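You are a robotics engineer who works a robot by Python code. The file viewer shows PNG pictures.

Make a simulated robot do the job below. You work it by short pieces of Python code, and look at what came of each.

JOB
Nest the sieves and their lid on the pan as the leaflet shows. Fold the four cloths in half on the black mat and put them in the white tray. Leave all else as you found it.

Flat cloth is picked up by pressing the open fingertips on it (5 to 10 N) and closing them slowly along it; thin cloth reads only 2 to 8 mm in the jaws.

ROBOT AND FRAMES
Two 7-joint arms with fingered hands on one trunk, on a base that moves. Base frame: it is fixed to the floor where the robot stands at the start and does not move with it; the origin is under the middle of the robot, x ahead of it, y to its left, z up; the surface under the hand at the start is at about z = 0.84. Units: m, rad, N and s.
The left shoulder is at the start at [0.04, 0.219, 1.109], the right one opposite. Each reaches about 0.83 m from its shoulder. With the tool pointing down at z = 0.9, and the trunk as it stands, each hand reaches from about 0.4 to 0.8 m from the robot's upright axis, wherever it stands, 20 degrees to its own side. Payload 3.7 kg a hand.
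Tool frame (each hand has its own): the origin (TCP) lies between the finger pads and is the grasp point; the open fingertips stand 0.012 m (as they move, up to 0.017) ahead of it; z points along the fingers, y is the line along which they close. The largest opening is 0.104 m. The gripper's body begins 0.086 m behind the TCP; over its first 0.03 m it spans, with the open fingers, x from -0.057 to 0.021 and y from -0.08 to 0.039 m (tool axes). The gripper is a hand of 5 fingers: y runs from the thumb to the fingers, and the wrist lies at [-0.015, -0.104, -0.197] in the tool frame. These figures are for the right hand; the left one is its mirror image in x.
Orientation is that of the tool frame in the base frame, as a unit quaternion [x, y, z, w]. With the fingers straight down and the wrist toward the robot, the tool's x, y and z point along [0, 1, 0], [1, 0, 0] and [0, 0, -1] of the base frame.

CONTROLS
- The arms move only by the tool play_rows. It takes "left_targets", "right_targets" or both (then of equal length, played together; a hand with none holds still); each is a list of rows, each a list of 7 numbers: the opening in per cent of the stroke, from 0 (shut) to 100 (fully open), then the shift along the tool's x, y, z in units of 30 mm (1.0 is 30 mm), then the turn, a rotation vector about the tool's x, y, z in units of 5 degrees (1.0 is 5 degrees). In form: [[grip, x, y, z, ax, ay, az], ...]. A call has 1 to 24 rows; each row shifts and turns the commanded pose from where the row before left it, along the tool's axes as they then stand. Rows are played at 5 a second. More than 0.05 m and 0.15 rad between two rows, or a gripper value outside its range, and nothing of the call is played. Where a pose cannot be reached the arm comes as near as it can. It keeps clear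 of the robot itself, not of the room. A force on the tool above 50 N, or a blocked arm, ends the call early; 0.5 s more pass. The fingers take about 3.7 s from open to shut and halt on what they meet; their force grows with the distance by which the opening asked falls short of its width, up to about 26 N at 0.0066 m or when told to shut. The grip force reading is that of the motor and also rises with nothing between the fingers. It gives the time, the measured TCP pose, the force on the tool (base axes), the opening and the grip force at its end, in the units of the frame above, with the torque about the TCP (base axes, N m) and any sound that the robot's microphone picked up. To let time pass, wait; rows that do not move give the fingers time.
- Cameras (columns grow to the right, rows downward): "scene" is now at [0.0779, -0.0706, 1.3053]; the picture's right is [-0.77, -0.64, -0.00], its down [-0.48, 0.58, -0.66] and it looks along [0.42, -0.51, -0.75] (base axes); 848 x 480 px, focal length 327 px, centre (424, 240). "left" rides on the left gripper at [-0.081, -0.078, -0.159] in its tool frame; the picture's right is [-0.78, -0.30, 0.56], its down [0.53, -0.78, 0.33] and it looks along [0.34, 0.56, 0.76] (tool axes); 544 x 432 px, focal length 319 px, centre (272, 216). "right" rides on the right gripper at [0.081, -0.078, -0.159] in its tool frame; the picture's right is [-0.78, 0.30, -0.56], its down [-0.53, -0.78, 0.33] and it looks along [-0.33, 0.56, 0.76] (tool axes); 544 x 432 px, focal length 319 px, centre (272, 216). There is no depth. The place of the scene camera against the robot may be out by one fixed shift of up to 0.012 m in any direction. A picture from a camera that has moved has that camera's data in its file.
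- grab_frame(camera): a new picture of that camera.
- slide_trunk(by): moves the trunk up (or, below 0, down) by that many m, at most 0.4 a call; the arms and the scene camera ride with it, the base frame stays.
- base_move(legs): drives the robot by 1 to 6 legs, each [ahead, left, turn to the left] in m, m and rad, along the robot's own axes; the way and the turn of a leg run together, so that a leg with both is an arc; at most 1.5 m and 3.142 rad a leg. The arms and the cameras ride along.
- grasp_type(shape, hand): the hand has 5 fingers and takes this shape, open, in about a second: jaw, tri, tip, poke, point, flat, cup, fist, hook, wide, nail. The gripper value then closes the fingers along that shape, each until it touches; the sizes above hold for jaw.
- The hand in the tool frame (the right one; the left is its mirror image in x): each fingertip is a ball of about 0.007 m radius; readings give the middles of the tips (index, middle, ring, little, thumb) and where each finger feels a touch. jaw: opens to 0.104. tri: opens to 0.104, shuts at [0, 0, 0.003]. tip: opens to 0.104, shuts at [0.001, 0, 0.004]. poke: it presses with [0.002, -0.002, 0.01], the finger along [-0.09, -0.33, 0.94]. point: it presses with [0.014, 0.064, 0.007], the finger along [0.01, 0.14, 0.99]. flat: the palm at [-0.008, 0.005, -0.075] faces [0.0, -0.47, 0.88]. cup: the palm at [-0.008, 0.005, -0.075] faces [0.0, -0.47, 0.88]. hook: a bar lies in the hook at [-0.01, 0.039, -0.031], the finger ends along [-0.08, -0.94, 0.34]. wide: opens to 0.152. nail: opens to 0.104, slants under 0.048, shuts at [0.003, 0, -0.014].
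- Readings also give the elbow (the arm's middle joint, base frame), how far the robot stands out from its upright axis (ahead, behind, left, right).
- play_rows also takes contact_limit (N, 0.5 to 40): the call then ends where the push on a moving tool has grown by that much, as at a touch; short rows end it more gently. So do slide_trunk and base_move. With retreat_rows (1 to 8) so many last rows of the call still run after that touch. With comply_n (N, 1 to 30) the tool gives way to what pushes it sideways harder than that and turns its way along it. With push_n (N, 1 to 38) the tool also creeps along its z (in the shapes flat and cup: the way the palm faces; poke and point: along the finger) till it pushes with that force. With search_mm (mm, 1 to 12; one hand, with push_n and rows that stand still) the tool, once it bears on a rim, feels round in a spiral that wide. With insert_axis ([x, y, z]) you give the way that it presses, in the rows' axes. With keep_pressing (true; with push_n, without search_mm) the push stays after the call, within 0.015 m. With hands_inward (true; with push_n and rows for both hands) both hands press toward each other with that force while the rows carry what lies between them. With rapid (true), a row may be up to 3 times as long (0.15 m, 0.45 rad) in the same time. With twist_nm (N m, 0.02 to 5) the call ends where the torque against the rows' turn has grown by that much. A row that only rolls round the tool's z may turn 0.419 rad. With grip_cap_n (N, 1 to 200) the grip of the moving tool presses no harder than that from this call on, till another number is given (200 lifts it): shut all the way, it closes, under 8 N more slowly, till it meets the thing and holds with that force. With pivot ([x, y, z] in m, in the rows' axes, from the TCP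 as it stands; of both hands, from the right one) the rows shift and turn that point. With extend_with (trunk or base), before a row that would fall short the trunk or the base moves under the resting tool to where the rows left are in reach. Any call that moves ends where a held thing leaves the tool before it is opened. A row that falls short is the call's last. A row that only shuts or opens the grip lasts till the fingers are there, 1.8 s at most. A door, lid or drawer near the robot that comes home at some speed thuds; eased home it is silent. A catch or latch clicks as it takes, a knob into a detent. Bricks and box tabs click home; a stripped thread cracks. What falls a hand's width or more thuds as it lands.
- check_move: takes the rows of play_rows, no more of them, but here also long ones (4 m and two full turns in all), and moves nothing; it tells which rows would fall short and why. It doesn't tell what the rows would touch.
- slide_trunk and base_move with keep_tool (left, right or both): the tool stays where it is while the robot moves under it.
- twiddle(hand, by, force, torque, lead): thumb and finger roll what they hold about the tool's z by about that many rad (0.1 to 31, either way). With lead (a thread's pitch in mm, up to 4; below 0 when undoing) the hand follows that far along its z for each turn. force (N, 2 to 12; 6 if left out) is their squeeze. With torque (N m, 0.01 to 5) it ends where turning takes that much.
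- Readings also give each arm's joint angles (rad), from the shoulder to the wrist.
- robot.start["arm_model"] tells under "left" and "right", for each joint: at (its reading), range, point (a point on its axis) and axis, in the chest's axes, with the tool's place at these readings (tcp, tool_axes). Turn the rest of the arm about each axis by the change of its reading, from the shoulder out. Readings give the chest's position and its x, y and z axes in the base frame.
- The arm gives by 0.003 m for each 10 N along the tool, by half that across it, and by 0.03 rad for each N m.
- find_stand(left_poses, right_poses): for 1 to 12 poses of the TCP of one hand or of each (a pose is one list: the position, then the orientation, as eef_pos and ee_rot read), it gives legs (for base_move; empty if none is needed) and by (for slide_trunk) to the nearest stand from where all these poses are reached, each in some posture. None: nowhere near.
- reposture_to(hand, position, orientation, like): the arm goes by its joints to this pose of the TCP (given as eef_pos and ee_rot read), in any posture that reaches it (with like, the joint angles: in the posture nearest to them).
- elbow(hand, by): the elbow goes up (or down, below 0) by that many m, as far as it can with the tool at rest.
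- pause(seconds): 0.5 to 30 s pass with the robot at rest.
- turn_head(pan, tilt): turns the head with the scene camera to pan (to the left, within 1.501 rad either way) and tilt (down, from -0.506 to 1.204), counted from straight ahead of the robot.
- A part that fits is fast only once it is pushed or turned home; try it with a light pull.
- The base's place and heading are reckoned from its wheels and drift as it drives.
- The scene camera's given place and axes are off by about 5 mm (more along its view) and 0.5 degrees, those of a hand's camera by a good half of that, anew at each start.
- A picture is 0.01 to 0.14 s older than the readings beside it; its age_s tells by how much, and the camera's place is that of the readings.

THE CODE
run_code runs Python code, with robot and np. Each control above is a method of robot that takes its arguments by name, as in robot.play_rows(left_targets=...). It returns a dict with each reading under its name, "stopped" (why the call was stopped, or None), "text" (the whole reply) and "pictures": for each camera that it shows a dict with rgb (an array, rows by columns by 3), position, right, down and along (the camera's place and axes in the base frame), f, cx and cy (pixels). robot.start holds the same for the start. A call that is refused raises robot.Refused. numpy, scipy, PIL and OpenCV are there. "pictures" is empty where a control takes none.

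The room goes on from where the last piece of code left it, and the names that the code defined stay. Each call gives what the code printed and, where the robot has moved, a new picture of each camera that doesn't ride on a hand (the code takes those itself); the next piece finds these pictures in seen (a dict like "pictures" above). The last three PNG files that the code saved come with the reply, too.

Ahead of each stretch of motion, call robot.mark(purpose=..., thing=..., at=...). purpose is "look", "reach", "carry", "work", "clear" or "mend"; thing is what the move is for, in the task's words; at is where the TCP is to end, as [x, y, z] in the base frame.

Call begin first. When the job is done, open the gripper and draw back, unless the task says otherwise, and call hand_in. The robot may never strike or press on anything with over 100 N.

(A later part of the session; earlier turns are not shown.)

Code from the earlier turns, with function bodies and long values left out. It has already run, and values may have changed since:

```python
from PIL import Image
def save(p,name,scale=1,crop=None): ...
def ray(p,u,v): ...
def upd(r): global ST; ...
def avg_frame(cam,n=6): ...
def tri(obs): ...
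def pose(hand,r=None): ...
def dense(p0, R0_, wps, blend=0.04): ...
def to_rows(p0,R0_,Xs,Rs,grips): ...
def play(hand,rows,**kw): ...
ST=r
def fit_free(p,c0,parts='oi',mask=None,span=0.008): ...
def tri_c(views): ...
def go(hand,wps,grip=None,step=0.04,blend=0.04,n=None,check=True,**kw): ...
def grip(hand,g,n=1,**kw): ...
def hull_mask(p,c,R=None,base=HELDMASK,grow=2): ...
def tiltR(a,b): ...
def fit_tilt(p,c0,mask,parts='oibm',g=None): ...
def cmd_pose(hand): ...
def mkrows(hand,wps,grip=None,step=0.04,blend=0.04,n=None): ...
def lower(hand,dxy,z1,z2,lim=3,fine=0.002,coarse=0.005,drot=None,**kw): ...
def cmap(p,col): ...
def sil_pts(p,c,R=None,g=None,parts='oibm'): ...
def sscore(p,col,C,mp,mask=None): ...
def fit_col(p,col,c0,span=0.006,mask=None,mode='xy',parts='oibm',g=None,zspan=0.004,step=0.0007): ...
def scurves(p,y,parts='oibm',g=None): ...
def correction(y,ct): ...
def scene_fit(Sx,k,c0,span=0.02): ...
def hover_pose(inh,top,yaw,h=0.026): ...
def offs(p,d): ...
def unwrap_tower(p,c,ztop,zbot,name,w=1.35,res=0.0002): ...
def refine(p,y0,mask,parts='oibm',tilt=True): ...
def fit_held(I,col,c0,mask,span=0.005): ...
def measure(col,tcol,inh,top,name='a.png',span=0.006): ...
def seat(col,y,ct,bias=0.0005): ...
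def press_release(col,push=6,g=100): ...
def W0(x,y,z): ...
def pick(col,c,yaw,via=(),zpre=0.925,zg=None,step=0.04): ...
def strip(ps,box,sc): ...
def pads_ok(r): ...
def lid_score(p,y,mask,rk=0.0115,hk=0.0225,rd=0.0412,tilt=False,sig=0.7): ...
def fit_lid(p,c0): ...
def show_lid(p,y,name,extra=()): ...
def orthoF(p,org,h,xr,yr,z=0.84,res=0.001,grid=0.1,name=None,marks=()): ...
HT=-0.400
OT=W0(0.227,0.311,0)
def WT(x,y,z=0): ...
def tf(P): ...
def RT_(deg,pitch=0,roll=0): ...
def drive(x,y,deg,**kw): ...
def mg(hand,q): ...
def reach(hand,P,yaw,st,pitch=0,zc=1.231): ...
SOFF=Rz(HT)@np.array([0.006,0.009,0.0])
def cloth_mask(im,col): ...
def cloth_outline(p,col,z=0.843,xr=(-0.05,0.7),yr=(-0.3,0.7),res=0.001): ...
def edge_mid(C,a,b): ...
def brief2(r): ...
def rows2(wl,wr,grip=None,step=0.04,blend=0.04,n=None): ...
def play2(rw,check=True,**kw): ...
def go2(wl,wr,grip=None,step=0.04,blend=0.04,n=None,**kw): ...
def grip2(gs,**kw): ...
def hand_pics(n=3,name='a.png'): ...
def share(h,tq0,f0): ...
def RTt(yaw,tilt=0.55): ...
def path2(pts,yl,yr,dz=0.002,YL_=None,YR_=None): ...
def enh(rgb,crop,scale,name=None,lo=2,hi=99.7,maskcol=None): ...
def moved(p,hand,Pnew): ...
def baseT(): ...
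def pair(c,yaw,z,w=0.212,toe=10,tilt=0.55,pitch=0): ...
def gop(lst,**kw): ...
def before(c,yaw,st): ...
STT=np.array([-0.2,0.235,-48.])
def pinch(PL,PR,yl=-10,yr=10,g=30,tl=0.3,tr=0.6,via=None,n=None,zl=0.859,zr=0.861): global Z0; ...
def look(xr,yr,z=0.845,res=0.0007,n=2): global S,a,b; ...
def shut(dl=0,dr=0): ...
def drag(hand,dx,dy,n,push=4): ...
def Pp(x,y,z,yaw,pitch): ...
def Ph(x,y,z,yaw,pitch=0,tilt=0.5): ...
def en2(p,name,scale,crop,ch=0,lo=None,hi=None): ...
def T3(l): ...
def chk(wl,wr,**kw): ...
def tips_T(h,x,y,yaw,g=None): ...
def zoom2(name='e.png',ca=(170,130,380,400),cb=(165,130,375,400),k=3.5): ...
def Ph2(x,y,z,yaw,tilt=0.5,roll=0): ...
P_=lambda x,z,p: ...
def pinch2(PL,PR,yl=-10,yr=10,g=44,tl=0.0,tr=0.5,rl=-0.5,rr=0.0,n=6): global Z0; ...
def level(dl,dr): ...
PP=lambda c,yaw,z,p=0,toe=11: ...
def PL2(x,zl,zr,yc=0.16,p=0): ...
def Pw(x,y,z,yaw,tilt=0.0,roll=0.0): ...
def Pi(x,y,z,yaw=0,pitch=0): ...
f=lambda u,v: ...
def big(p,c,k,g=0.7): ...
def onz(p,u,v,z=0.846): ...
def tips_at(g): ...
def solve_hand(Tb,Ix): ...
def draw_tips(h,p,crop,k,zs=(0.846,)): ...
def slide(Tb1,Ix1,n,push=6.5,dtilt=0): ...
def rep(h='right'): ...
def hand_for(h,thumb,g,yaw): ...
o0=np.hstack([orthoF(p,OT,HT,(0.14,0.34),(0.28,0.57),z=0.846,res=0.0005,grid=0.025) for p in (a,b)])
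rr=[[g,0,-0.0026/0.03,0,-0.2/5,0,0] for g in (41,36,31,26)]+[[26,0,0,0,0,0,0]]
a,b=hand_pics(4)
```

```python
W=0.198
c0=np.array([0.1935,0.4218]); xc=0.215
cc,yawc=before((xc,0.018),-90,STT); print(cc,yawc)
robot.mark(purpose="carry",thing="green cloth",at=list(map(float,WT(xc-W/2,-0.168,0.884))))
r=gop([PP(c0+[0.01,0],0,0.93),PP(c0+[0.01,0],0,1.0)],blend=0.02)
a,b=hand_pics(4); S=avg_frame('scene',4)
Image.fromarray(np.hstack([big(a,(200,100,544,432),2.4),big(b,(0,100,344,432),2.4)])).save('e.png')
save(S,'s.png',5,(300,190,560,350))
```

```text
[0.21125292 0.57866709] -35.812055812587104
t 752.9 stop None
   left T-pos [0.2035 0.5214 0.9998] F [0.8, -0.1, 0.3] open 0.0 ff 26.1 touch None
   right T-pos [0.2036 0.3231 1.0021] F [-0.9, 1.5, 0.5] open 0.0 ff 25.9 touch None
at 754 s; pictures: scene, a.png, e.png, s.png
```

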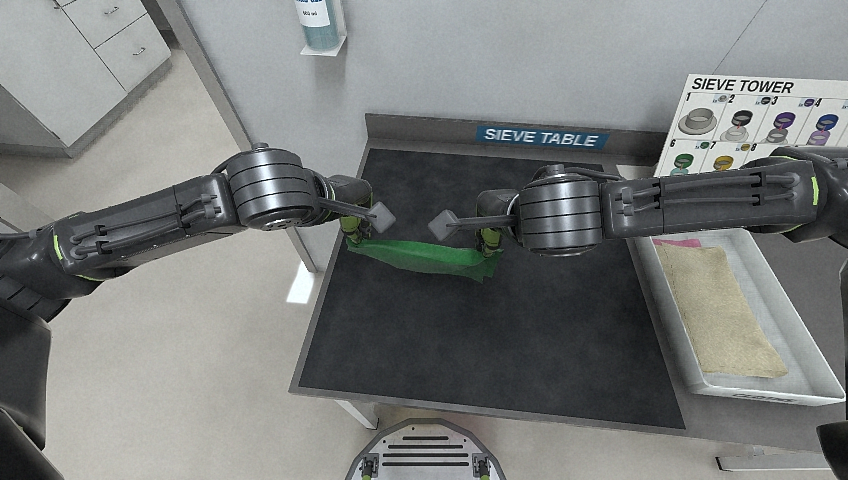

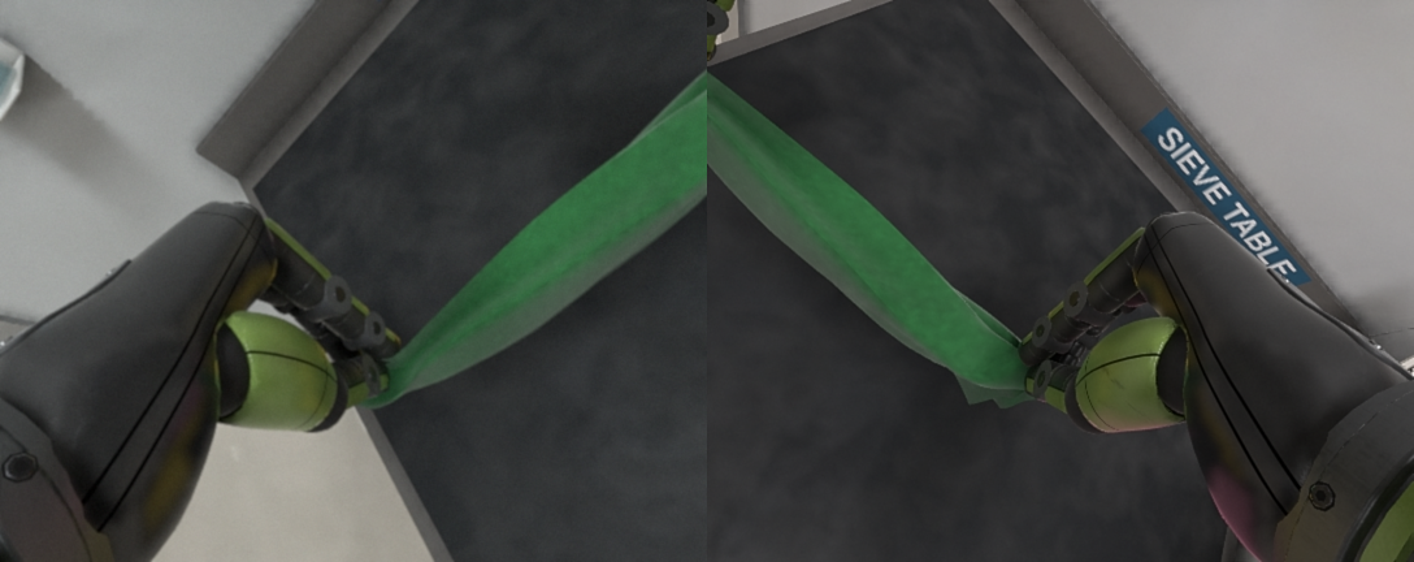

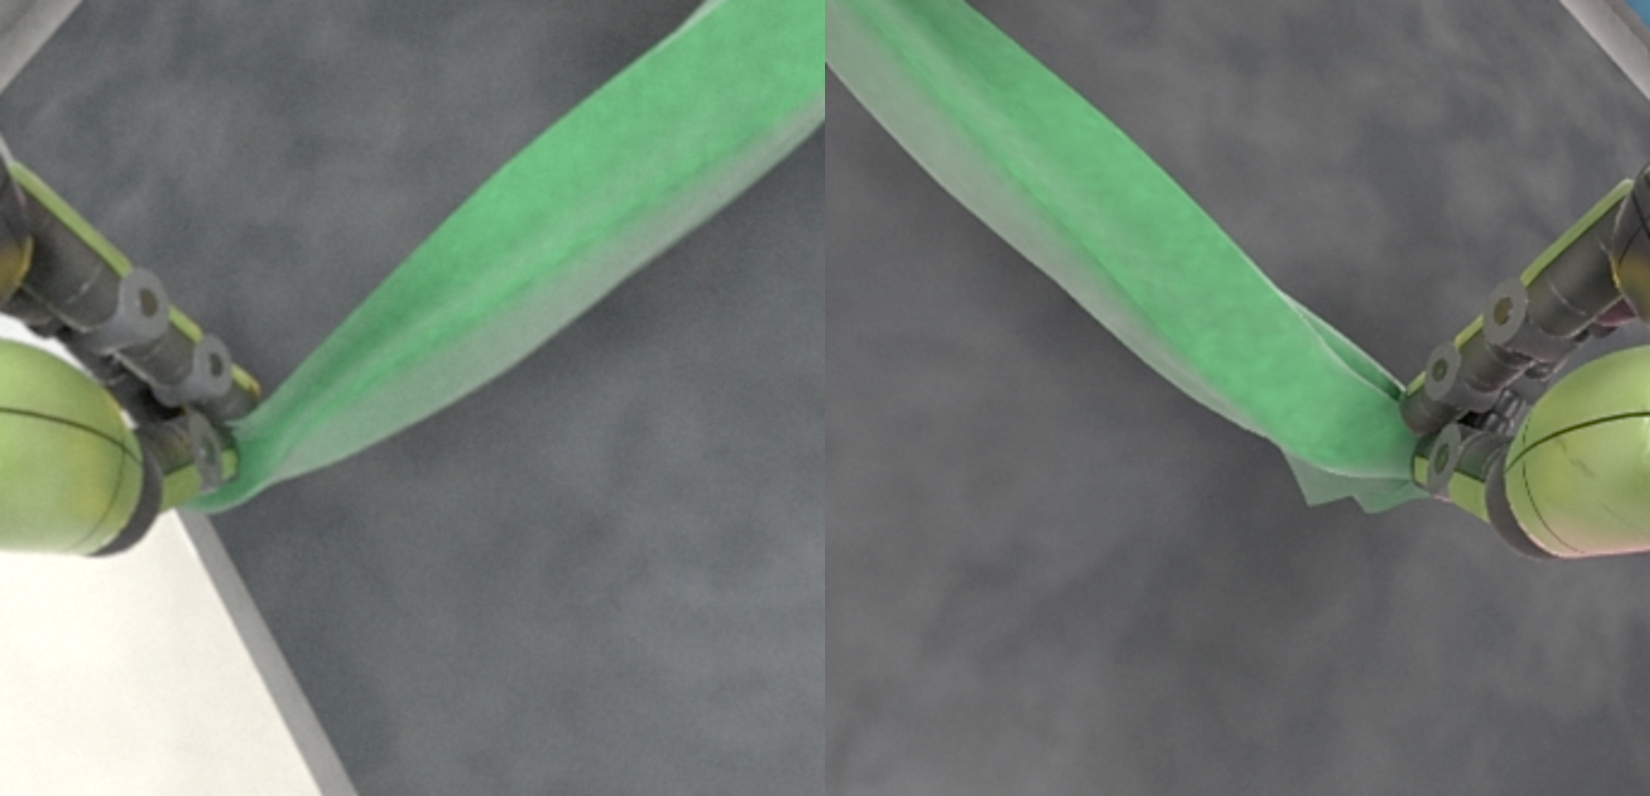

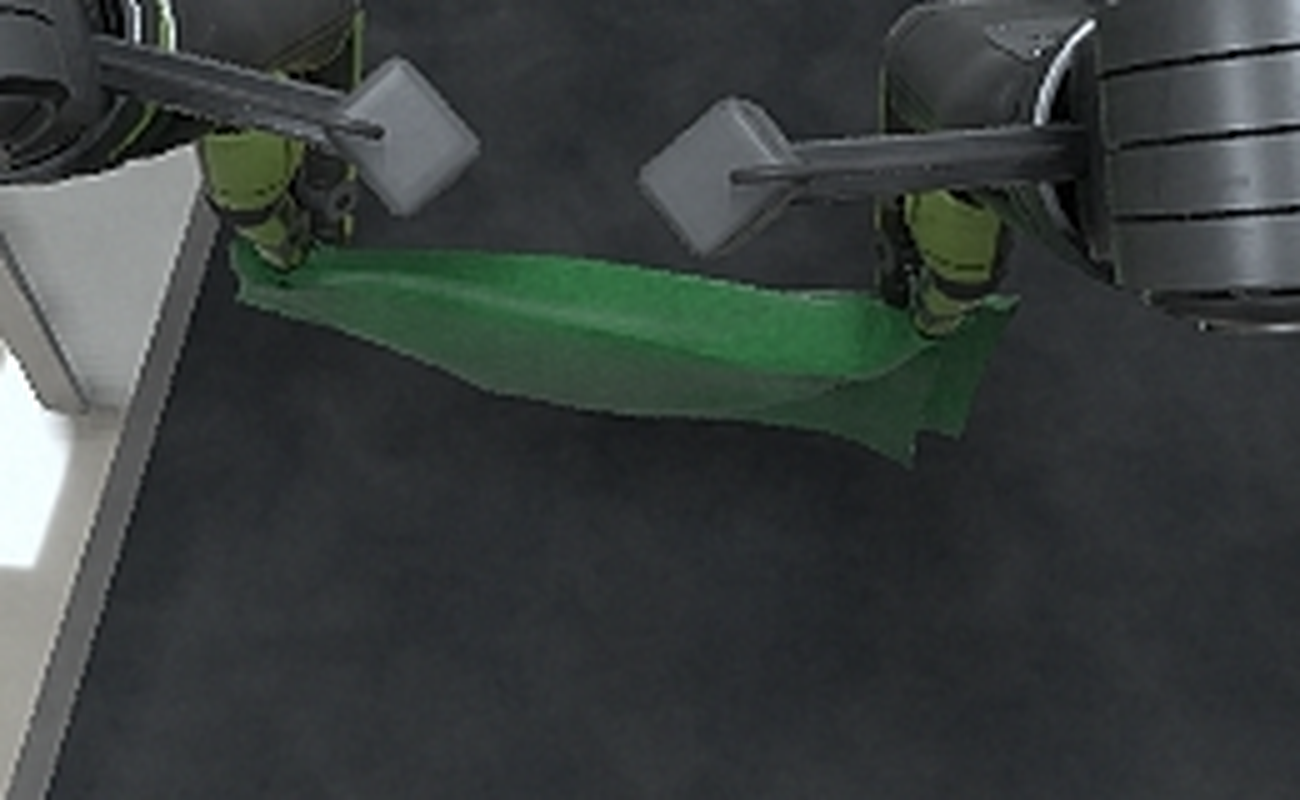

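```python
So=offs(S,SOFF)
for nm,(us,vs),(ub,vb) in (('A',(913,467),(1310,505)),('B',(962,438),(1375,514))):
    P=tri([(So,300+us/5,190+vs/5),(b,(ub-825.6)/2.4,100+vb/2.4)]); 
    def pj(p,w):
        q=w-p['position']; return np.array([p['cx']+p['f']*(q@p['right'])/(q@p['along']),p['cy']+p['f']*(q@p['down'])/(q@p['along'])])
    print(nm,tf(P).round(3),(pj(So,P)-[300+us/5,190+vs/5]).round(1))
Image.fromarray(big(S,(330,215,430,290),12,0.6)).save('s.png')
Image.fromarray(big(a,(240,220,420,340),7,0.6)).save('e.png')
```

```text
A [0.2   0.312 0.882] [-0.8  0.4]
B [0.207 0.295 0.896] [-0.  0.]
at 754 s; pictures: s.png, e.png
```

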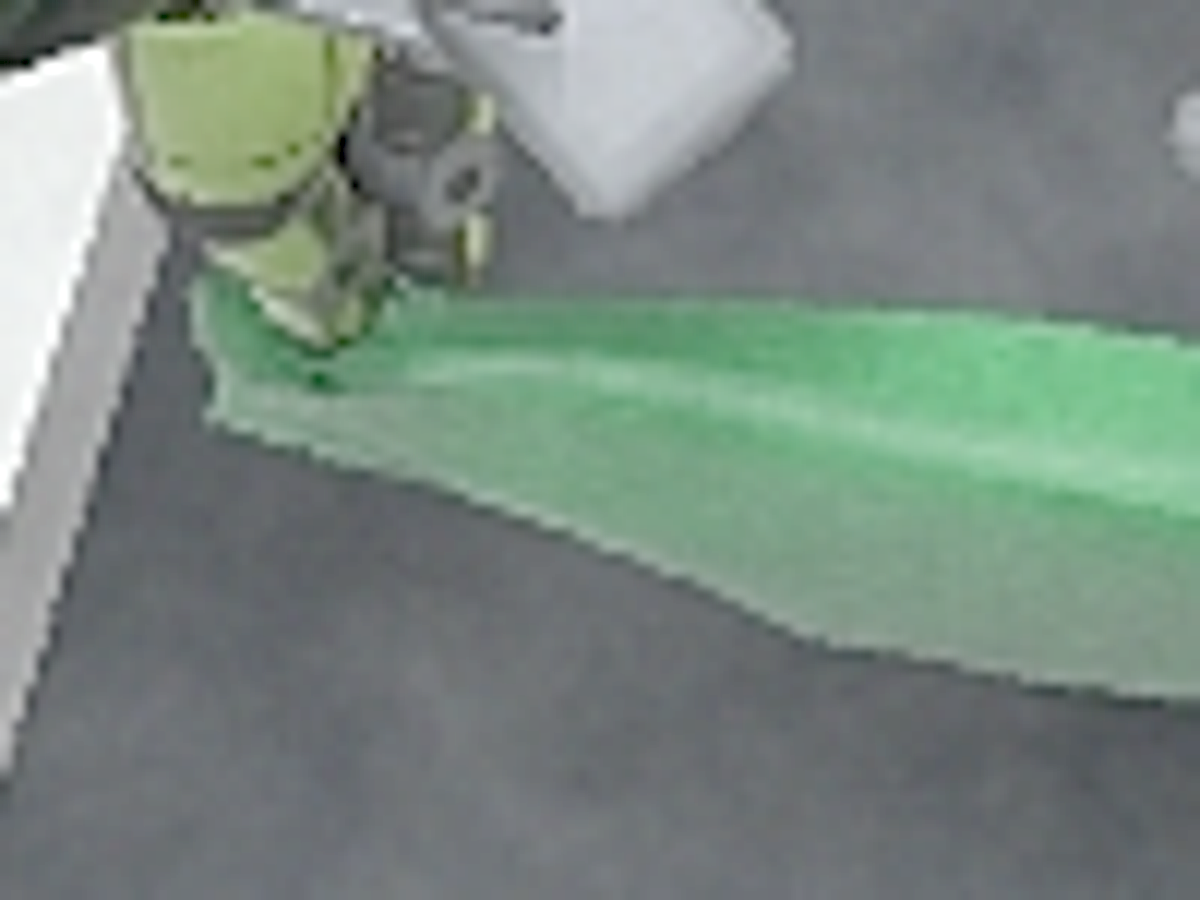

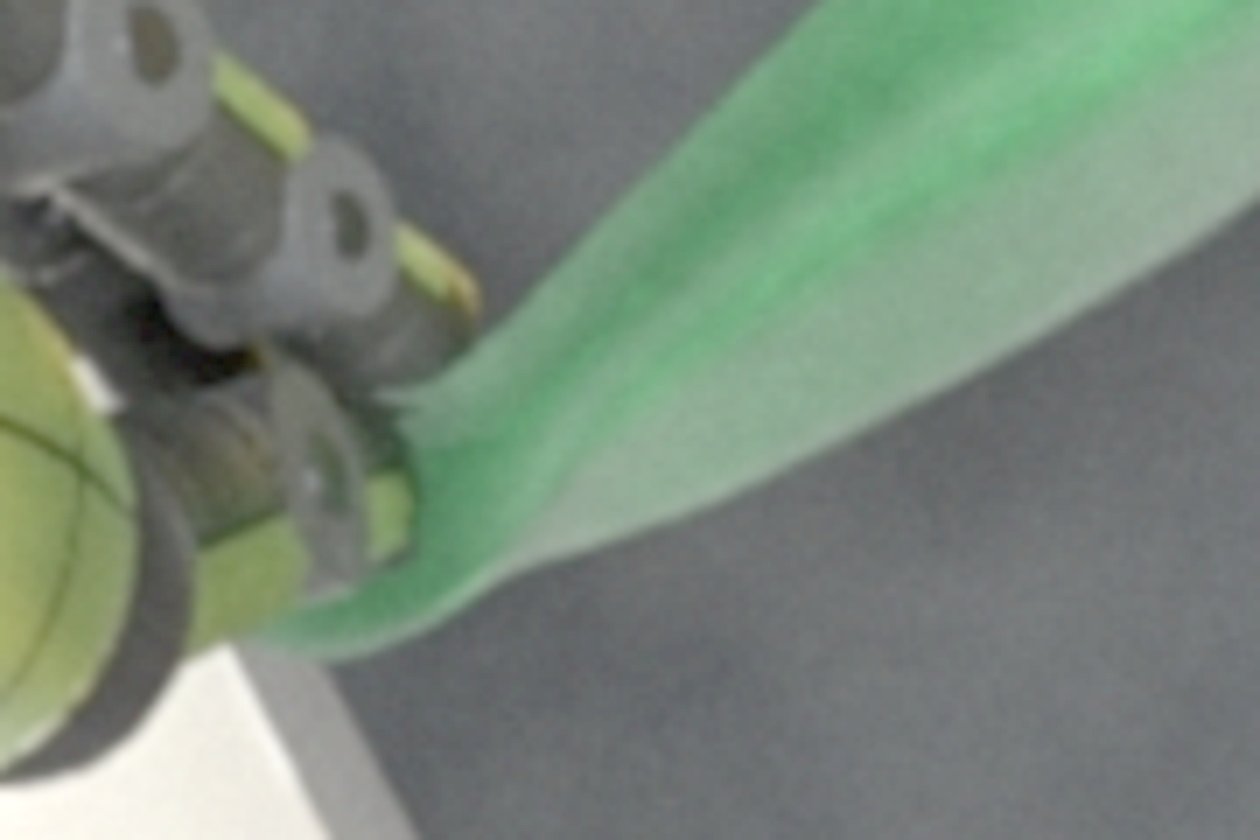

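```python
for nm,(u,v) in dict(corner=(330+208/12,215+420/12),knee=(330+810/12,215+640/12),top=(330+195/12,215+285/12)).items():
    print(nm)
    for z in (0.99,0.96,0.94,0.92,0.90,0.88):
        o,d=ray(So,u,v); w=o+d*(z-o[2])/d[2]; print('  ',tf(w).round(3),pj(a,w).round(0),pj(b,w).round(0))
save(b,'e.png',6,(0,0,160,200))
```

```text
corner
   [0.18  0.541 0.99 ] [280. 331.] [-122.    6.]
   [0.199 0.551 0.96 ] [280. 318.] [-77.  27.]
   [0.211 0.558 0.94 ] [280. 312.] [-55.  38.]
   [0.224 0.565 0.92 ] [280. 306.] [-38.  46.]
   [0.237 0.572 0.9  ] [280. 302.] [-24.  52.]
   [0.249 0.579 0.88 ] [280. 298.] [-12.  58.]
knee
   [0.154 0.456 0.99 ] [427. 273.] [ -3. 177.]
   [0.172 0.461 0.96 ] [409. 265.] [ 25. 175.]
   [0.183 0.464 0.94 ] [400. 261.] [ 39. 175.]
   [0.195 0.467 0.92 ] [392. 258.] [ 50. 174.]
   [0.206 0.47  0.9  ] [386. 255.] [ 59. 174.]
   [0.218 0.473 0.88 ] [381. 253.] [ 67. 173.]
top
   [0.201 0.548 0.99 ] [257. 308.] [-83. -18.]
   [0.222 0.559 0.96 ] [259. 298.] [-45.   5.]
   [0.235 0.566 0.94 ] [260. 293.] [-27.  16.]
   [0.249 0.573 0.92 ] [261. 289.] [-13.  25.]
   [0.263 0.58  0.9  ] [262. 285.] [-1. 32.]
   [0.276 0.588 0.88 ] [263. 283.] [ 9. 38.]
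at 754 s; pictures: e.png
```

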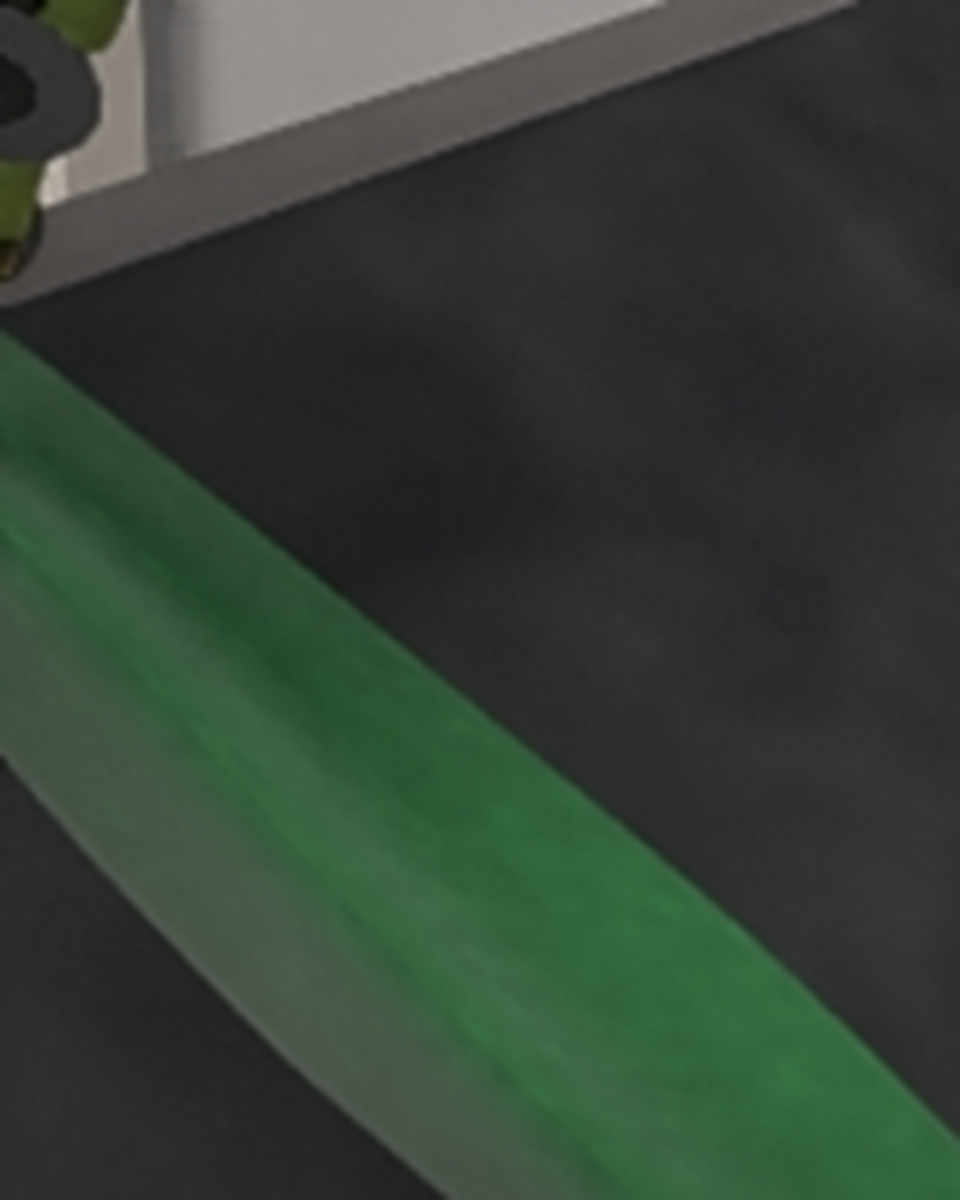

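```python
r=gop([PP(cc,yawc,1.025)])
a,b=hand_pics(4); S=avg_frame('scene',5); So=offs(S,SOFF)
u,v=pj(So,WT(cc[0],cc[1],0.97)); print(u,v)
crop=(int(u-130),int(v-100),int(u+130),int(v+100)); print(crop)
Image.fromarray(big(S,crop,5,0.65)).save('s.png')
```

```text
t 756.8 stop None
   left T-pos [0.2692 0.6593 1.0247] F [0.9, 0.1, 0.6] open 0.0 ff 25.5 touch None
   right T-pos [0.1535 0.4987 1.0265] F [-0.8, 1.1, 0.5] open 0.0 ff 26.1 touch None
332.91334889363685 238.7812292476301
(202, 138, 462, 338)
at 757 s; pictures: scene, a.png, s.png
```

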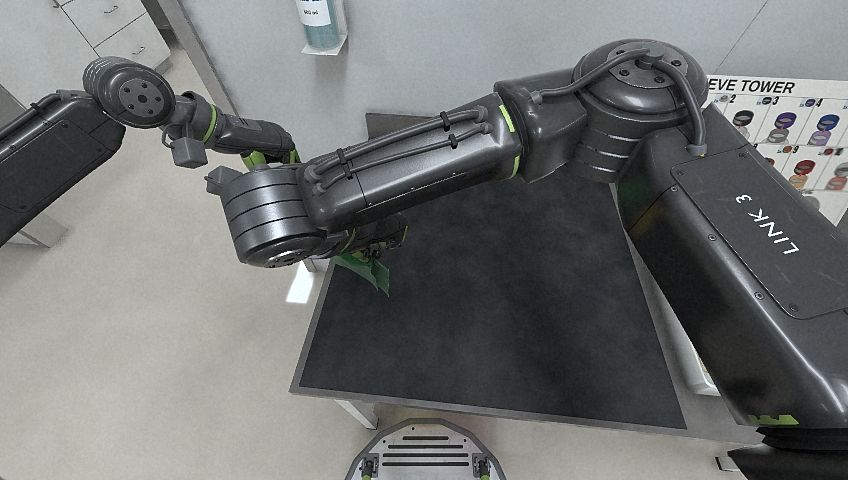

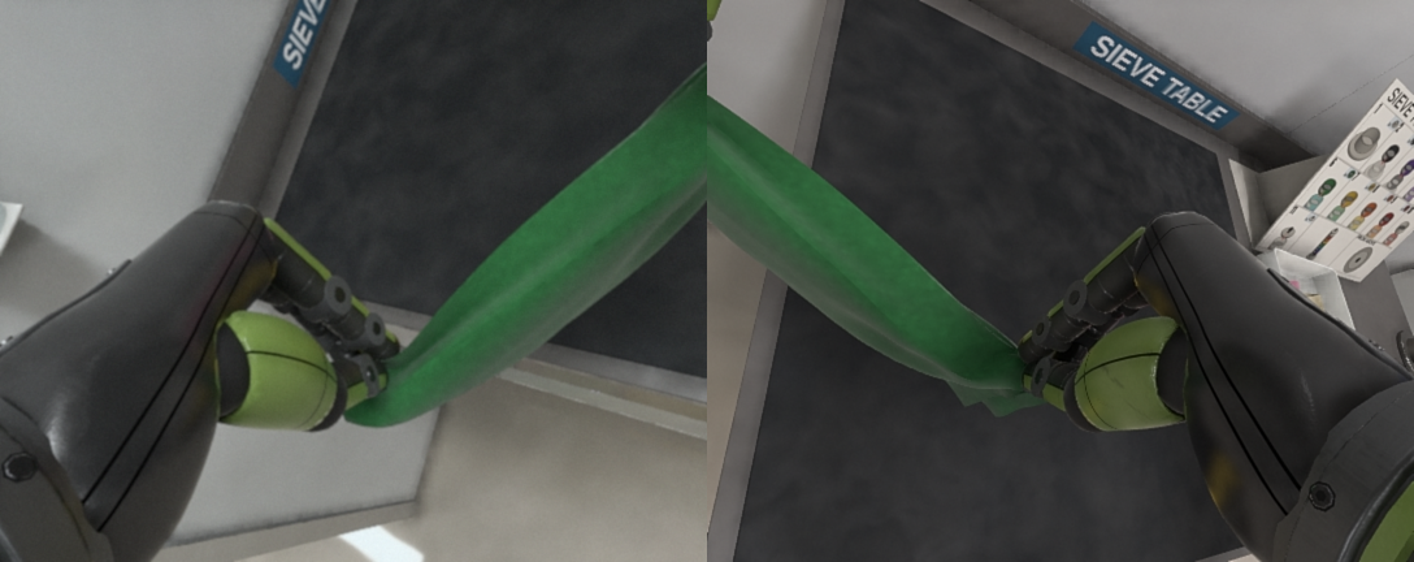

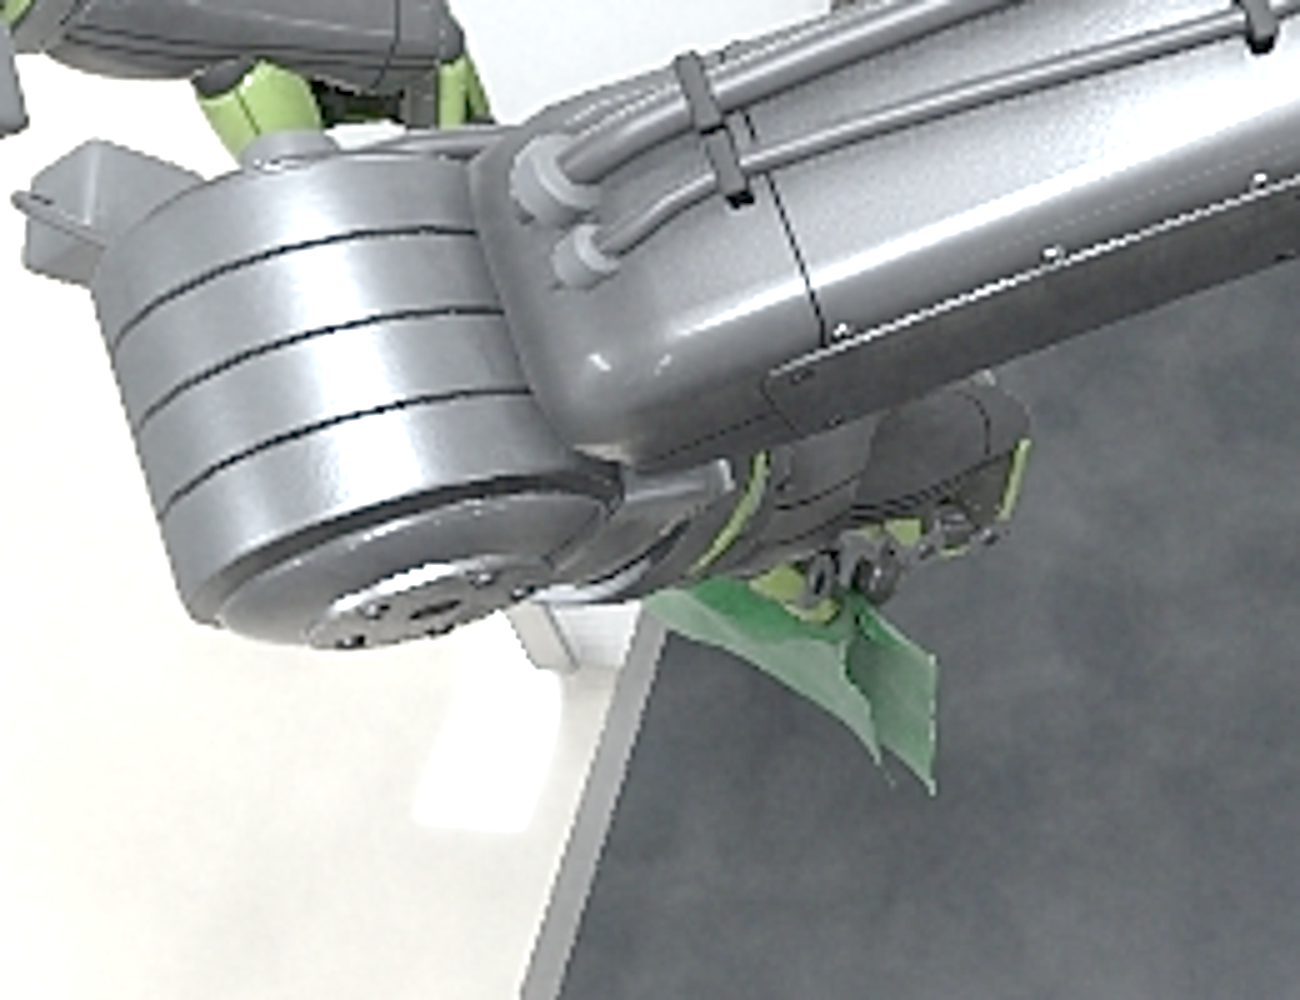

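```python
r=drive(*STT)
for h in ('left','right'): print(h,tf(pose(h)[0]).round(3),ST[h+'_finger_force'])
a,b=hand_pics(4); S=avg_frame('scene',5)
```

```text
leg [ 0.057 -0.127 -0.946]
t 760.0 None at [-0.203  0.236  0.   ] -48.5
left [0.312 0.019 1.025] 25.9
right [0.115 0.02  1.027] 25.8
at 761 s; pictures: scene, a.png
```

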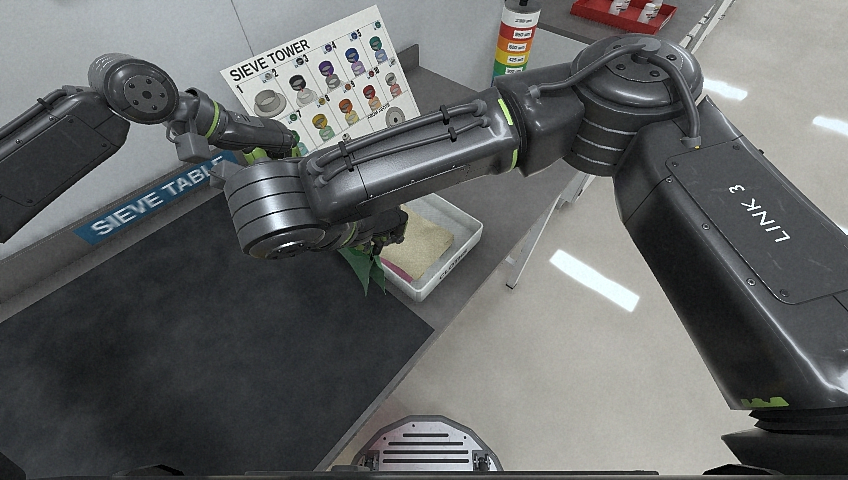

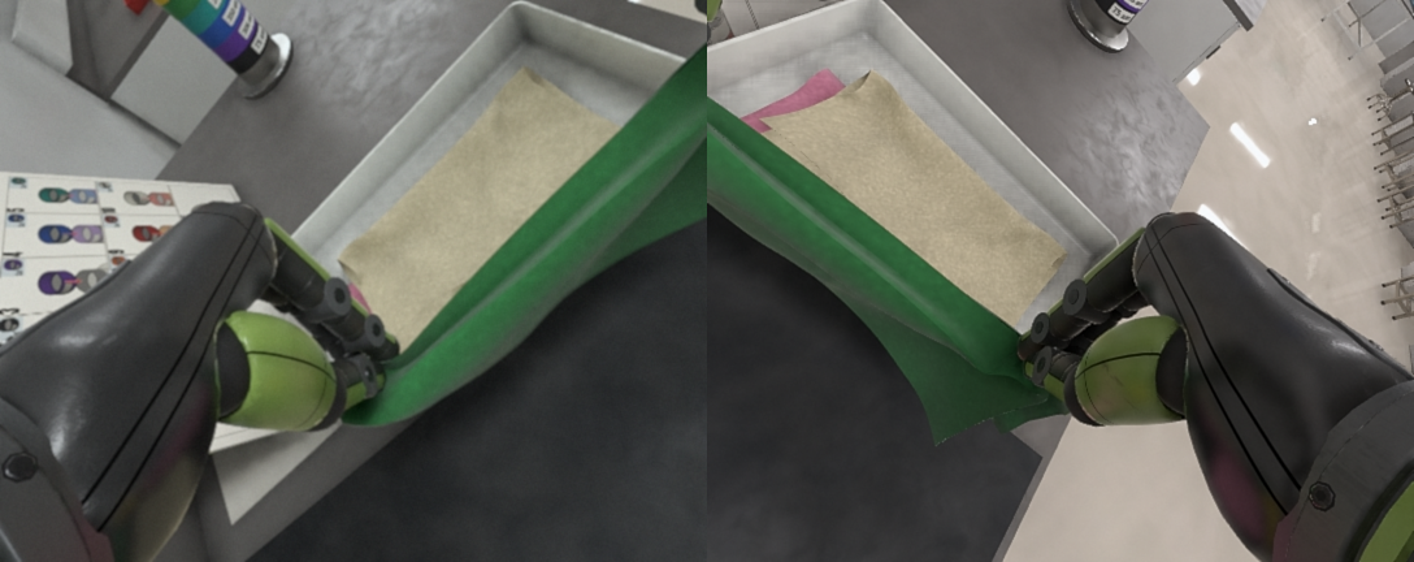

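```python
xc=0.219
robot.mark(purpose="carry",thing="green cloth",at=list(map(float,WT(xc-W/2,-0.168,0.884))))
r=gop([PP((xc,y),-90,z) for y,z in ((0.012,0.975),(-0.05,0.946),(-0.085,0.930))])
a,b=hand_pics(4); S=avg_frame('scene',5)
Image.fromarray(np.hstack([big(a,(200,100,544,432),2.4),big(b,(0,100,344,432),2.4)])).save('e.png')
```

```text
t 762.7 stop None
   left T-pos [ 0.3179 -0.0854  0.9289] F [-1.6, 0.2, 0.4] open 0.0 ff 26.1 touch None
   right T-pos [ 0.1205 -0.0841  0.931 ] F [2.8, 1.1, 0.8] open 0.0 ff 25.6 touch None
at 763 s; pictures: scene, a.png, e.png
```

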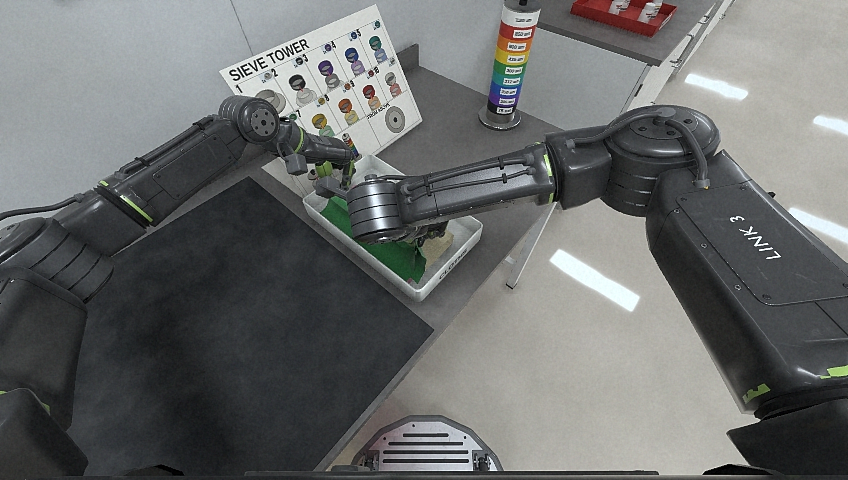

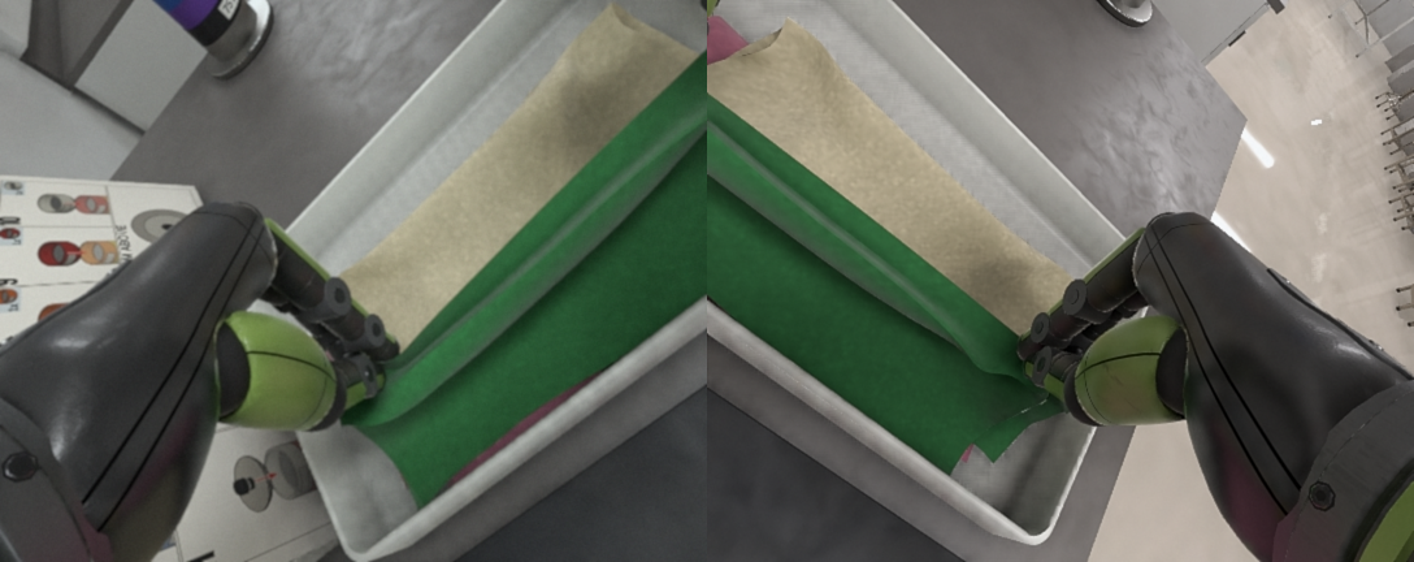

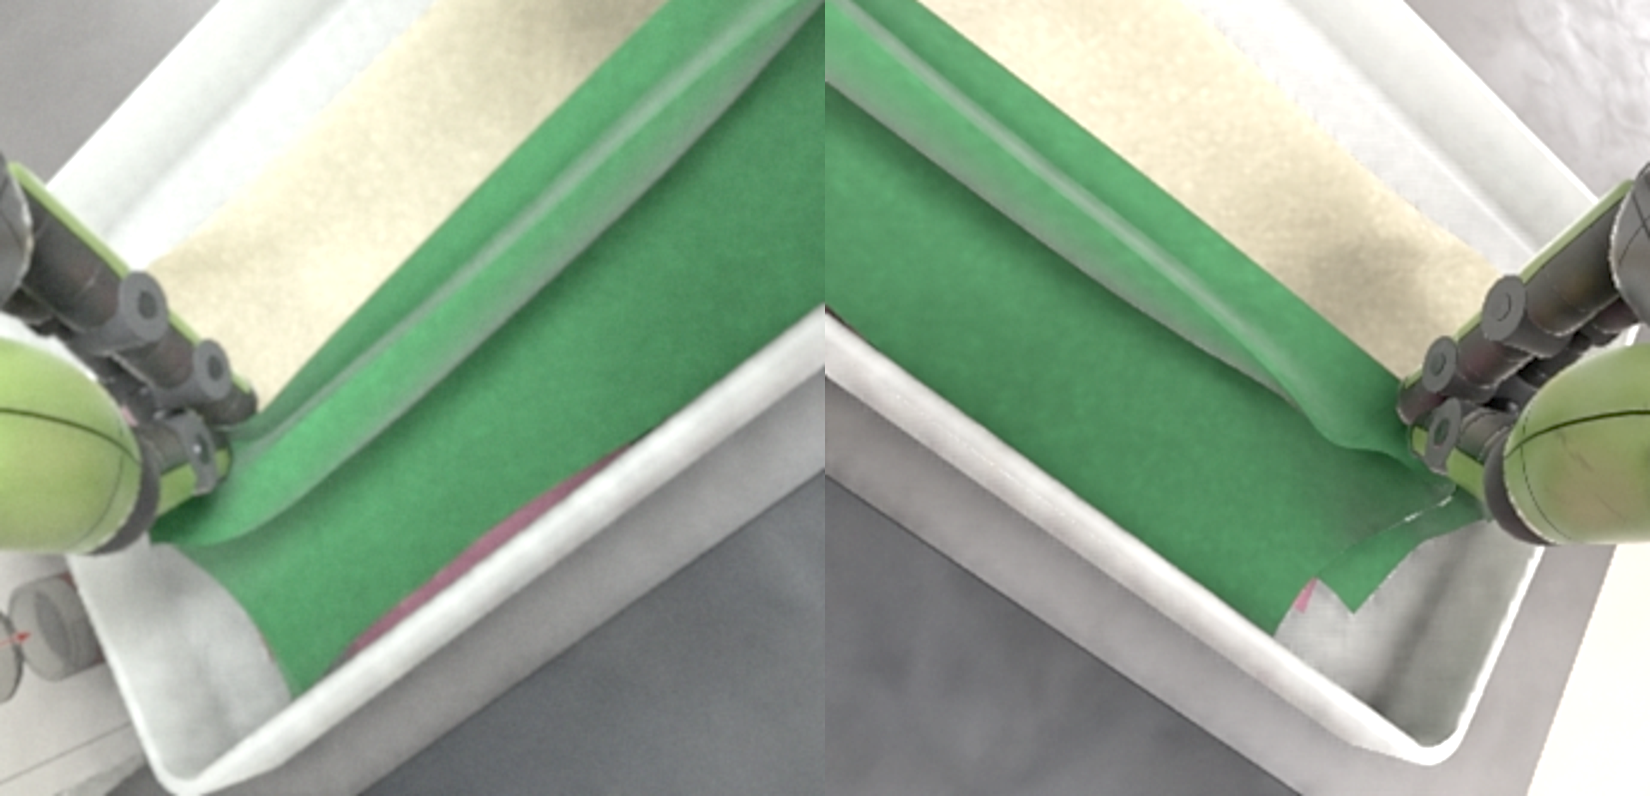

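```python
r=gop([PP((xc,y),-90,z) for y,z in ((-0.122,0.913),(-0.150,0.893),(-0.168,0.884))],n=5)
look((0.03,0.42),(-0.26,0.02),z=0.862,res=0.0007,n=4); save(S,'s.png',8,(305,170,465,300))
Image.fromarray(np.hstack([big(a,(200,100,544,432),2.4,0.8),big(b,(0,100,344,432),2.4,0.8)])).save('e.png')
```

```text
t 764.5 stop None
   left T-pos [ 0.318  -0.1686  0.8837] F [-2.0, 0.3, 0.6] open 0.0 ff 26.1 touch None
   right T-pos [ 0.1202 -0.168   0.8858] F [3.3, 1.0, 1.0] open 0.0 ff 26.0 touch None
at 765 s; pictures: scene, o.png, s.png, e.png
```

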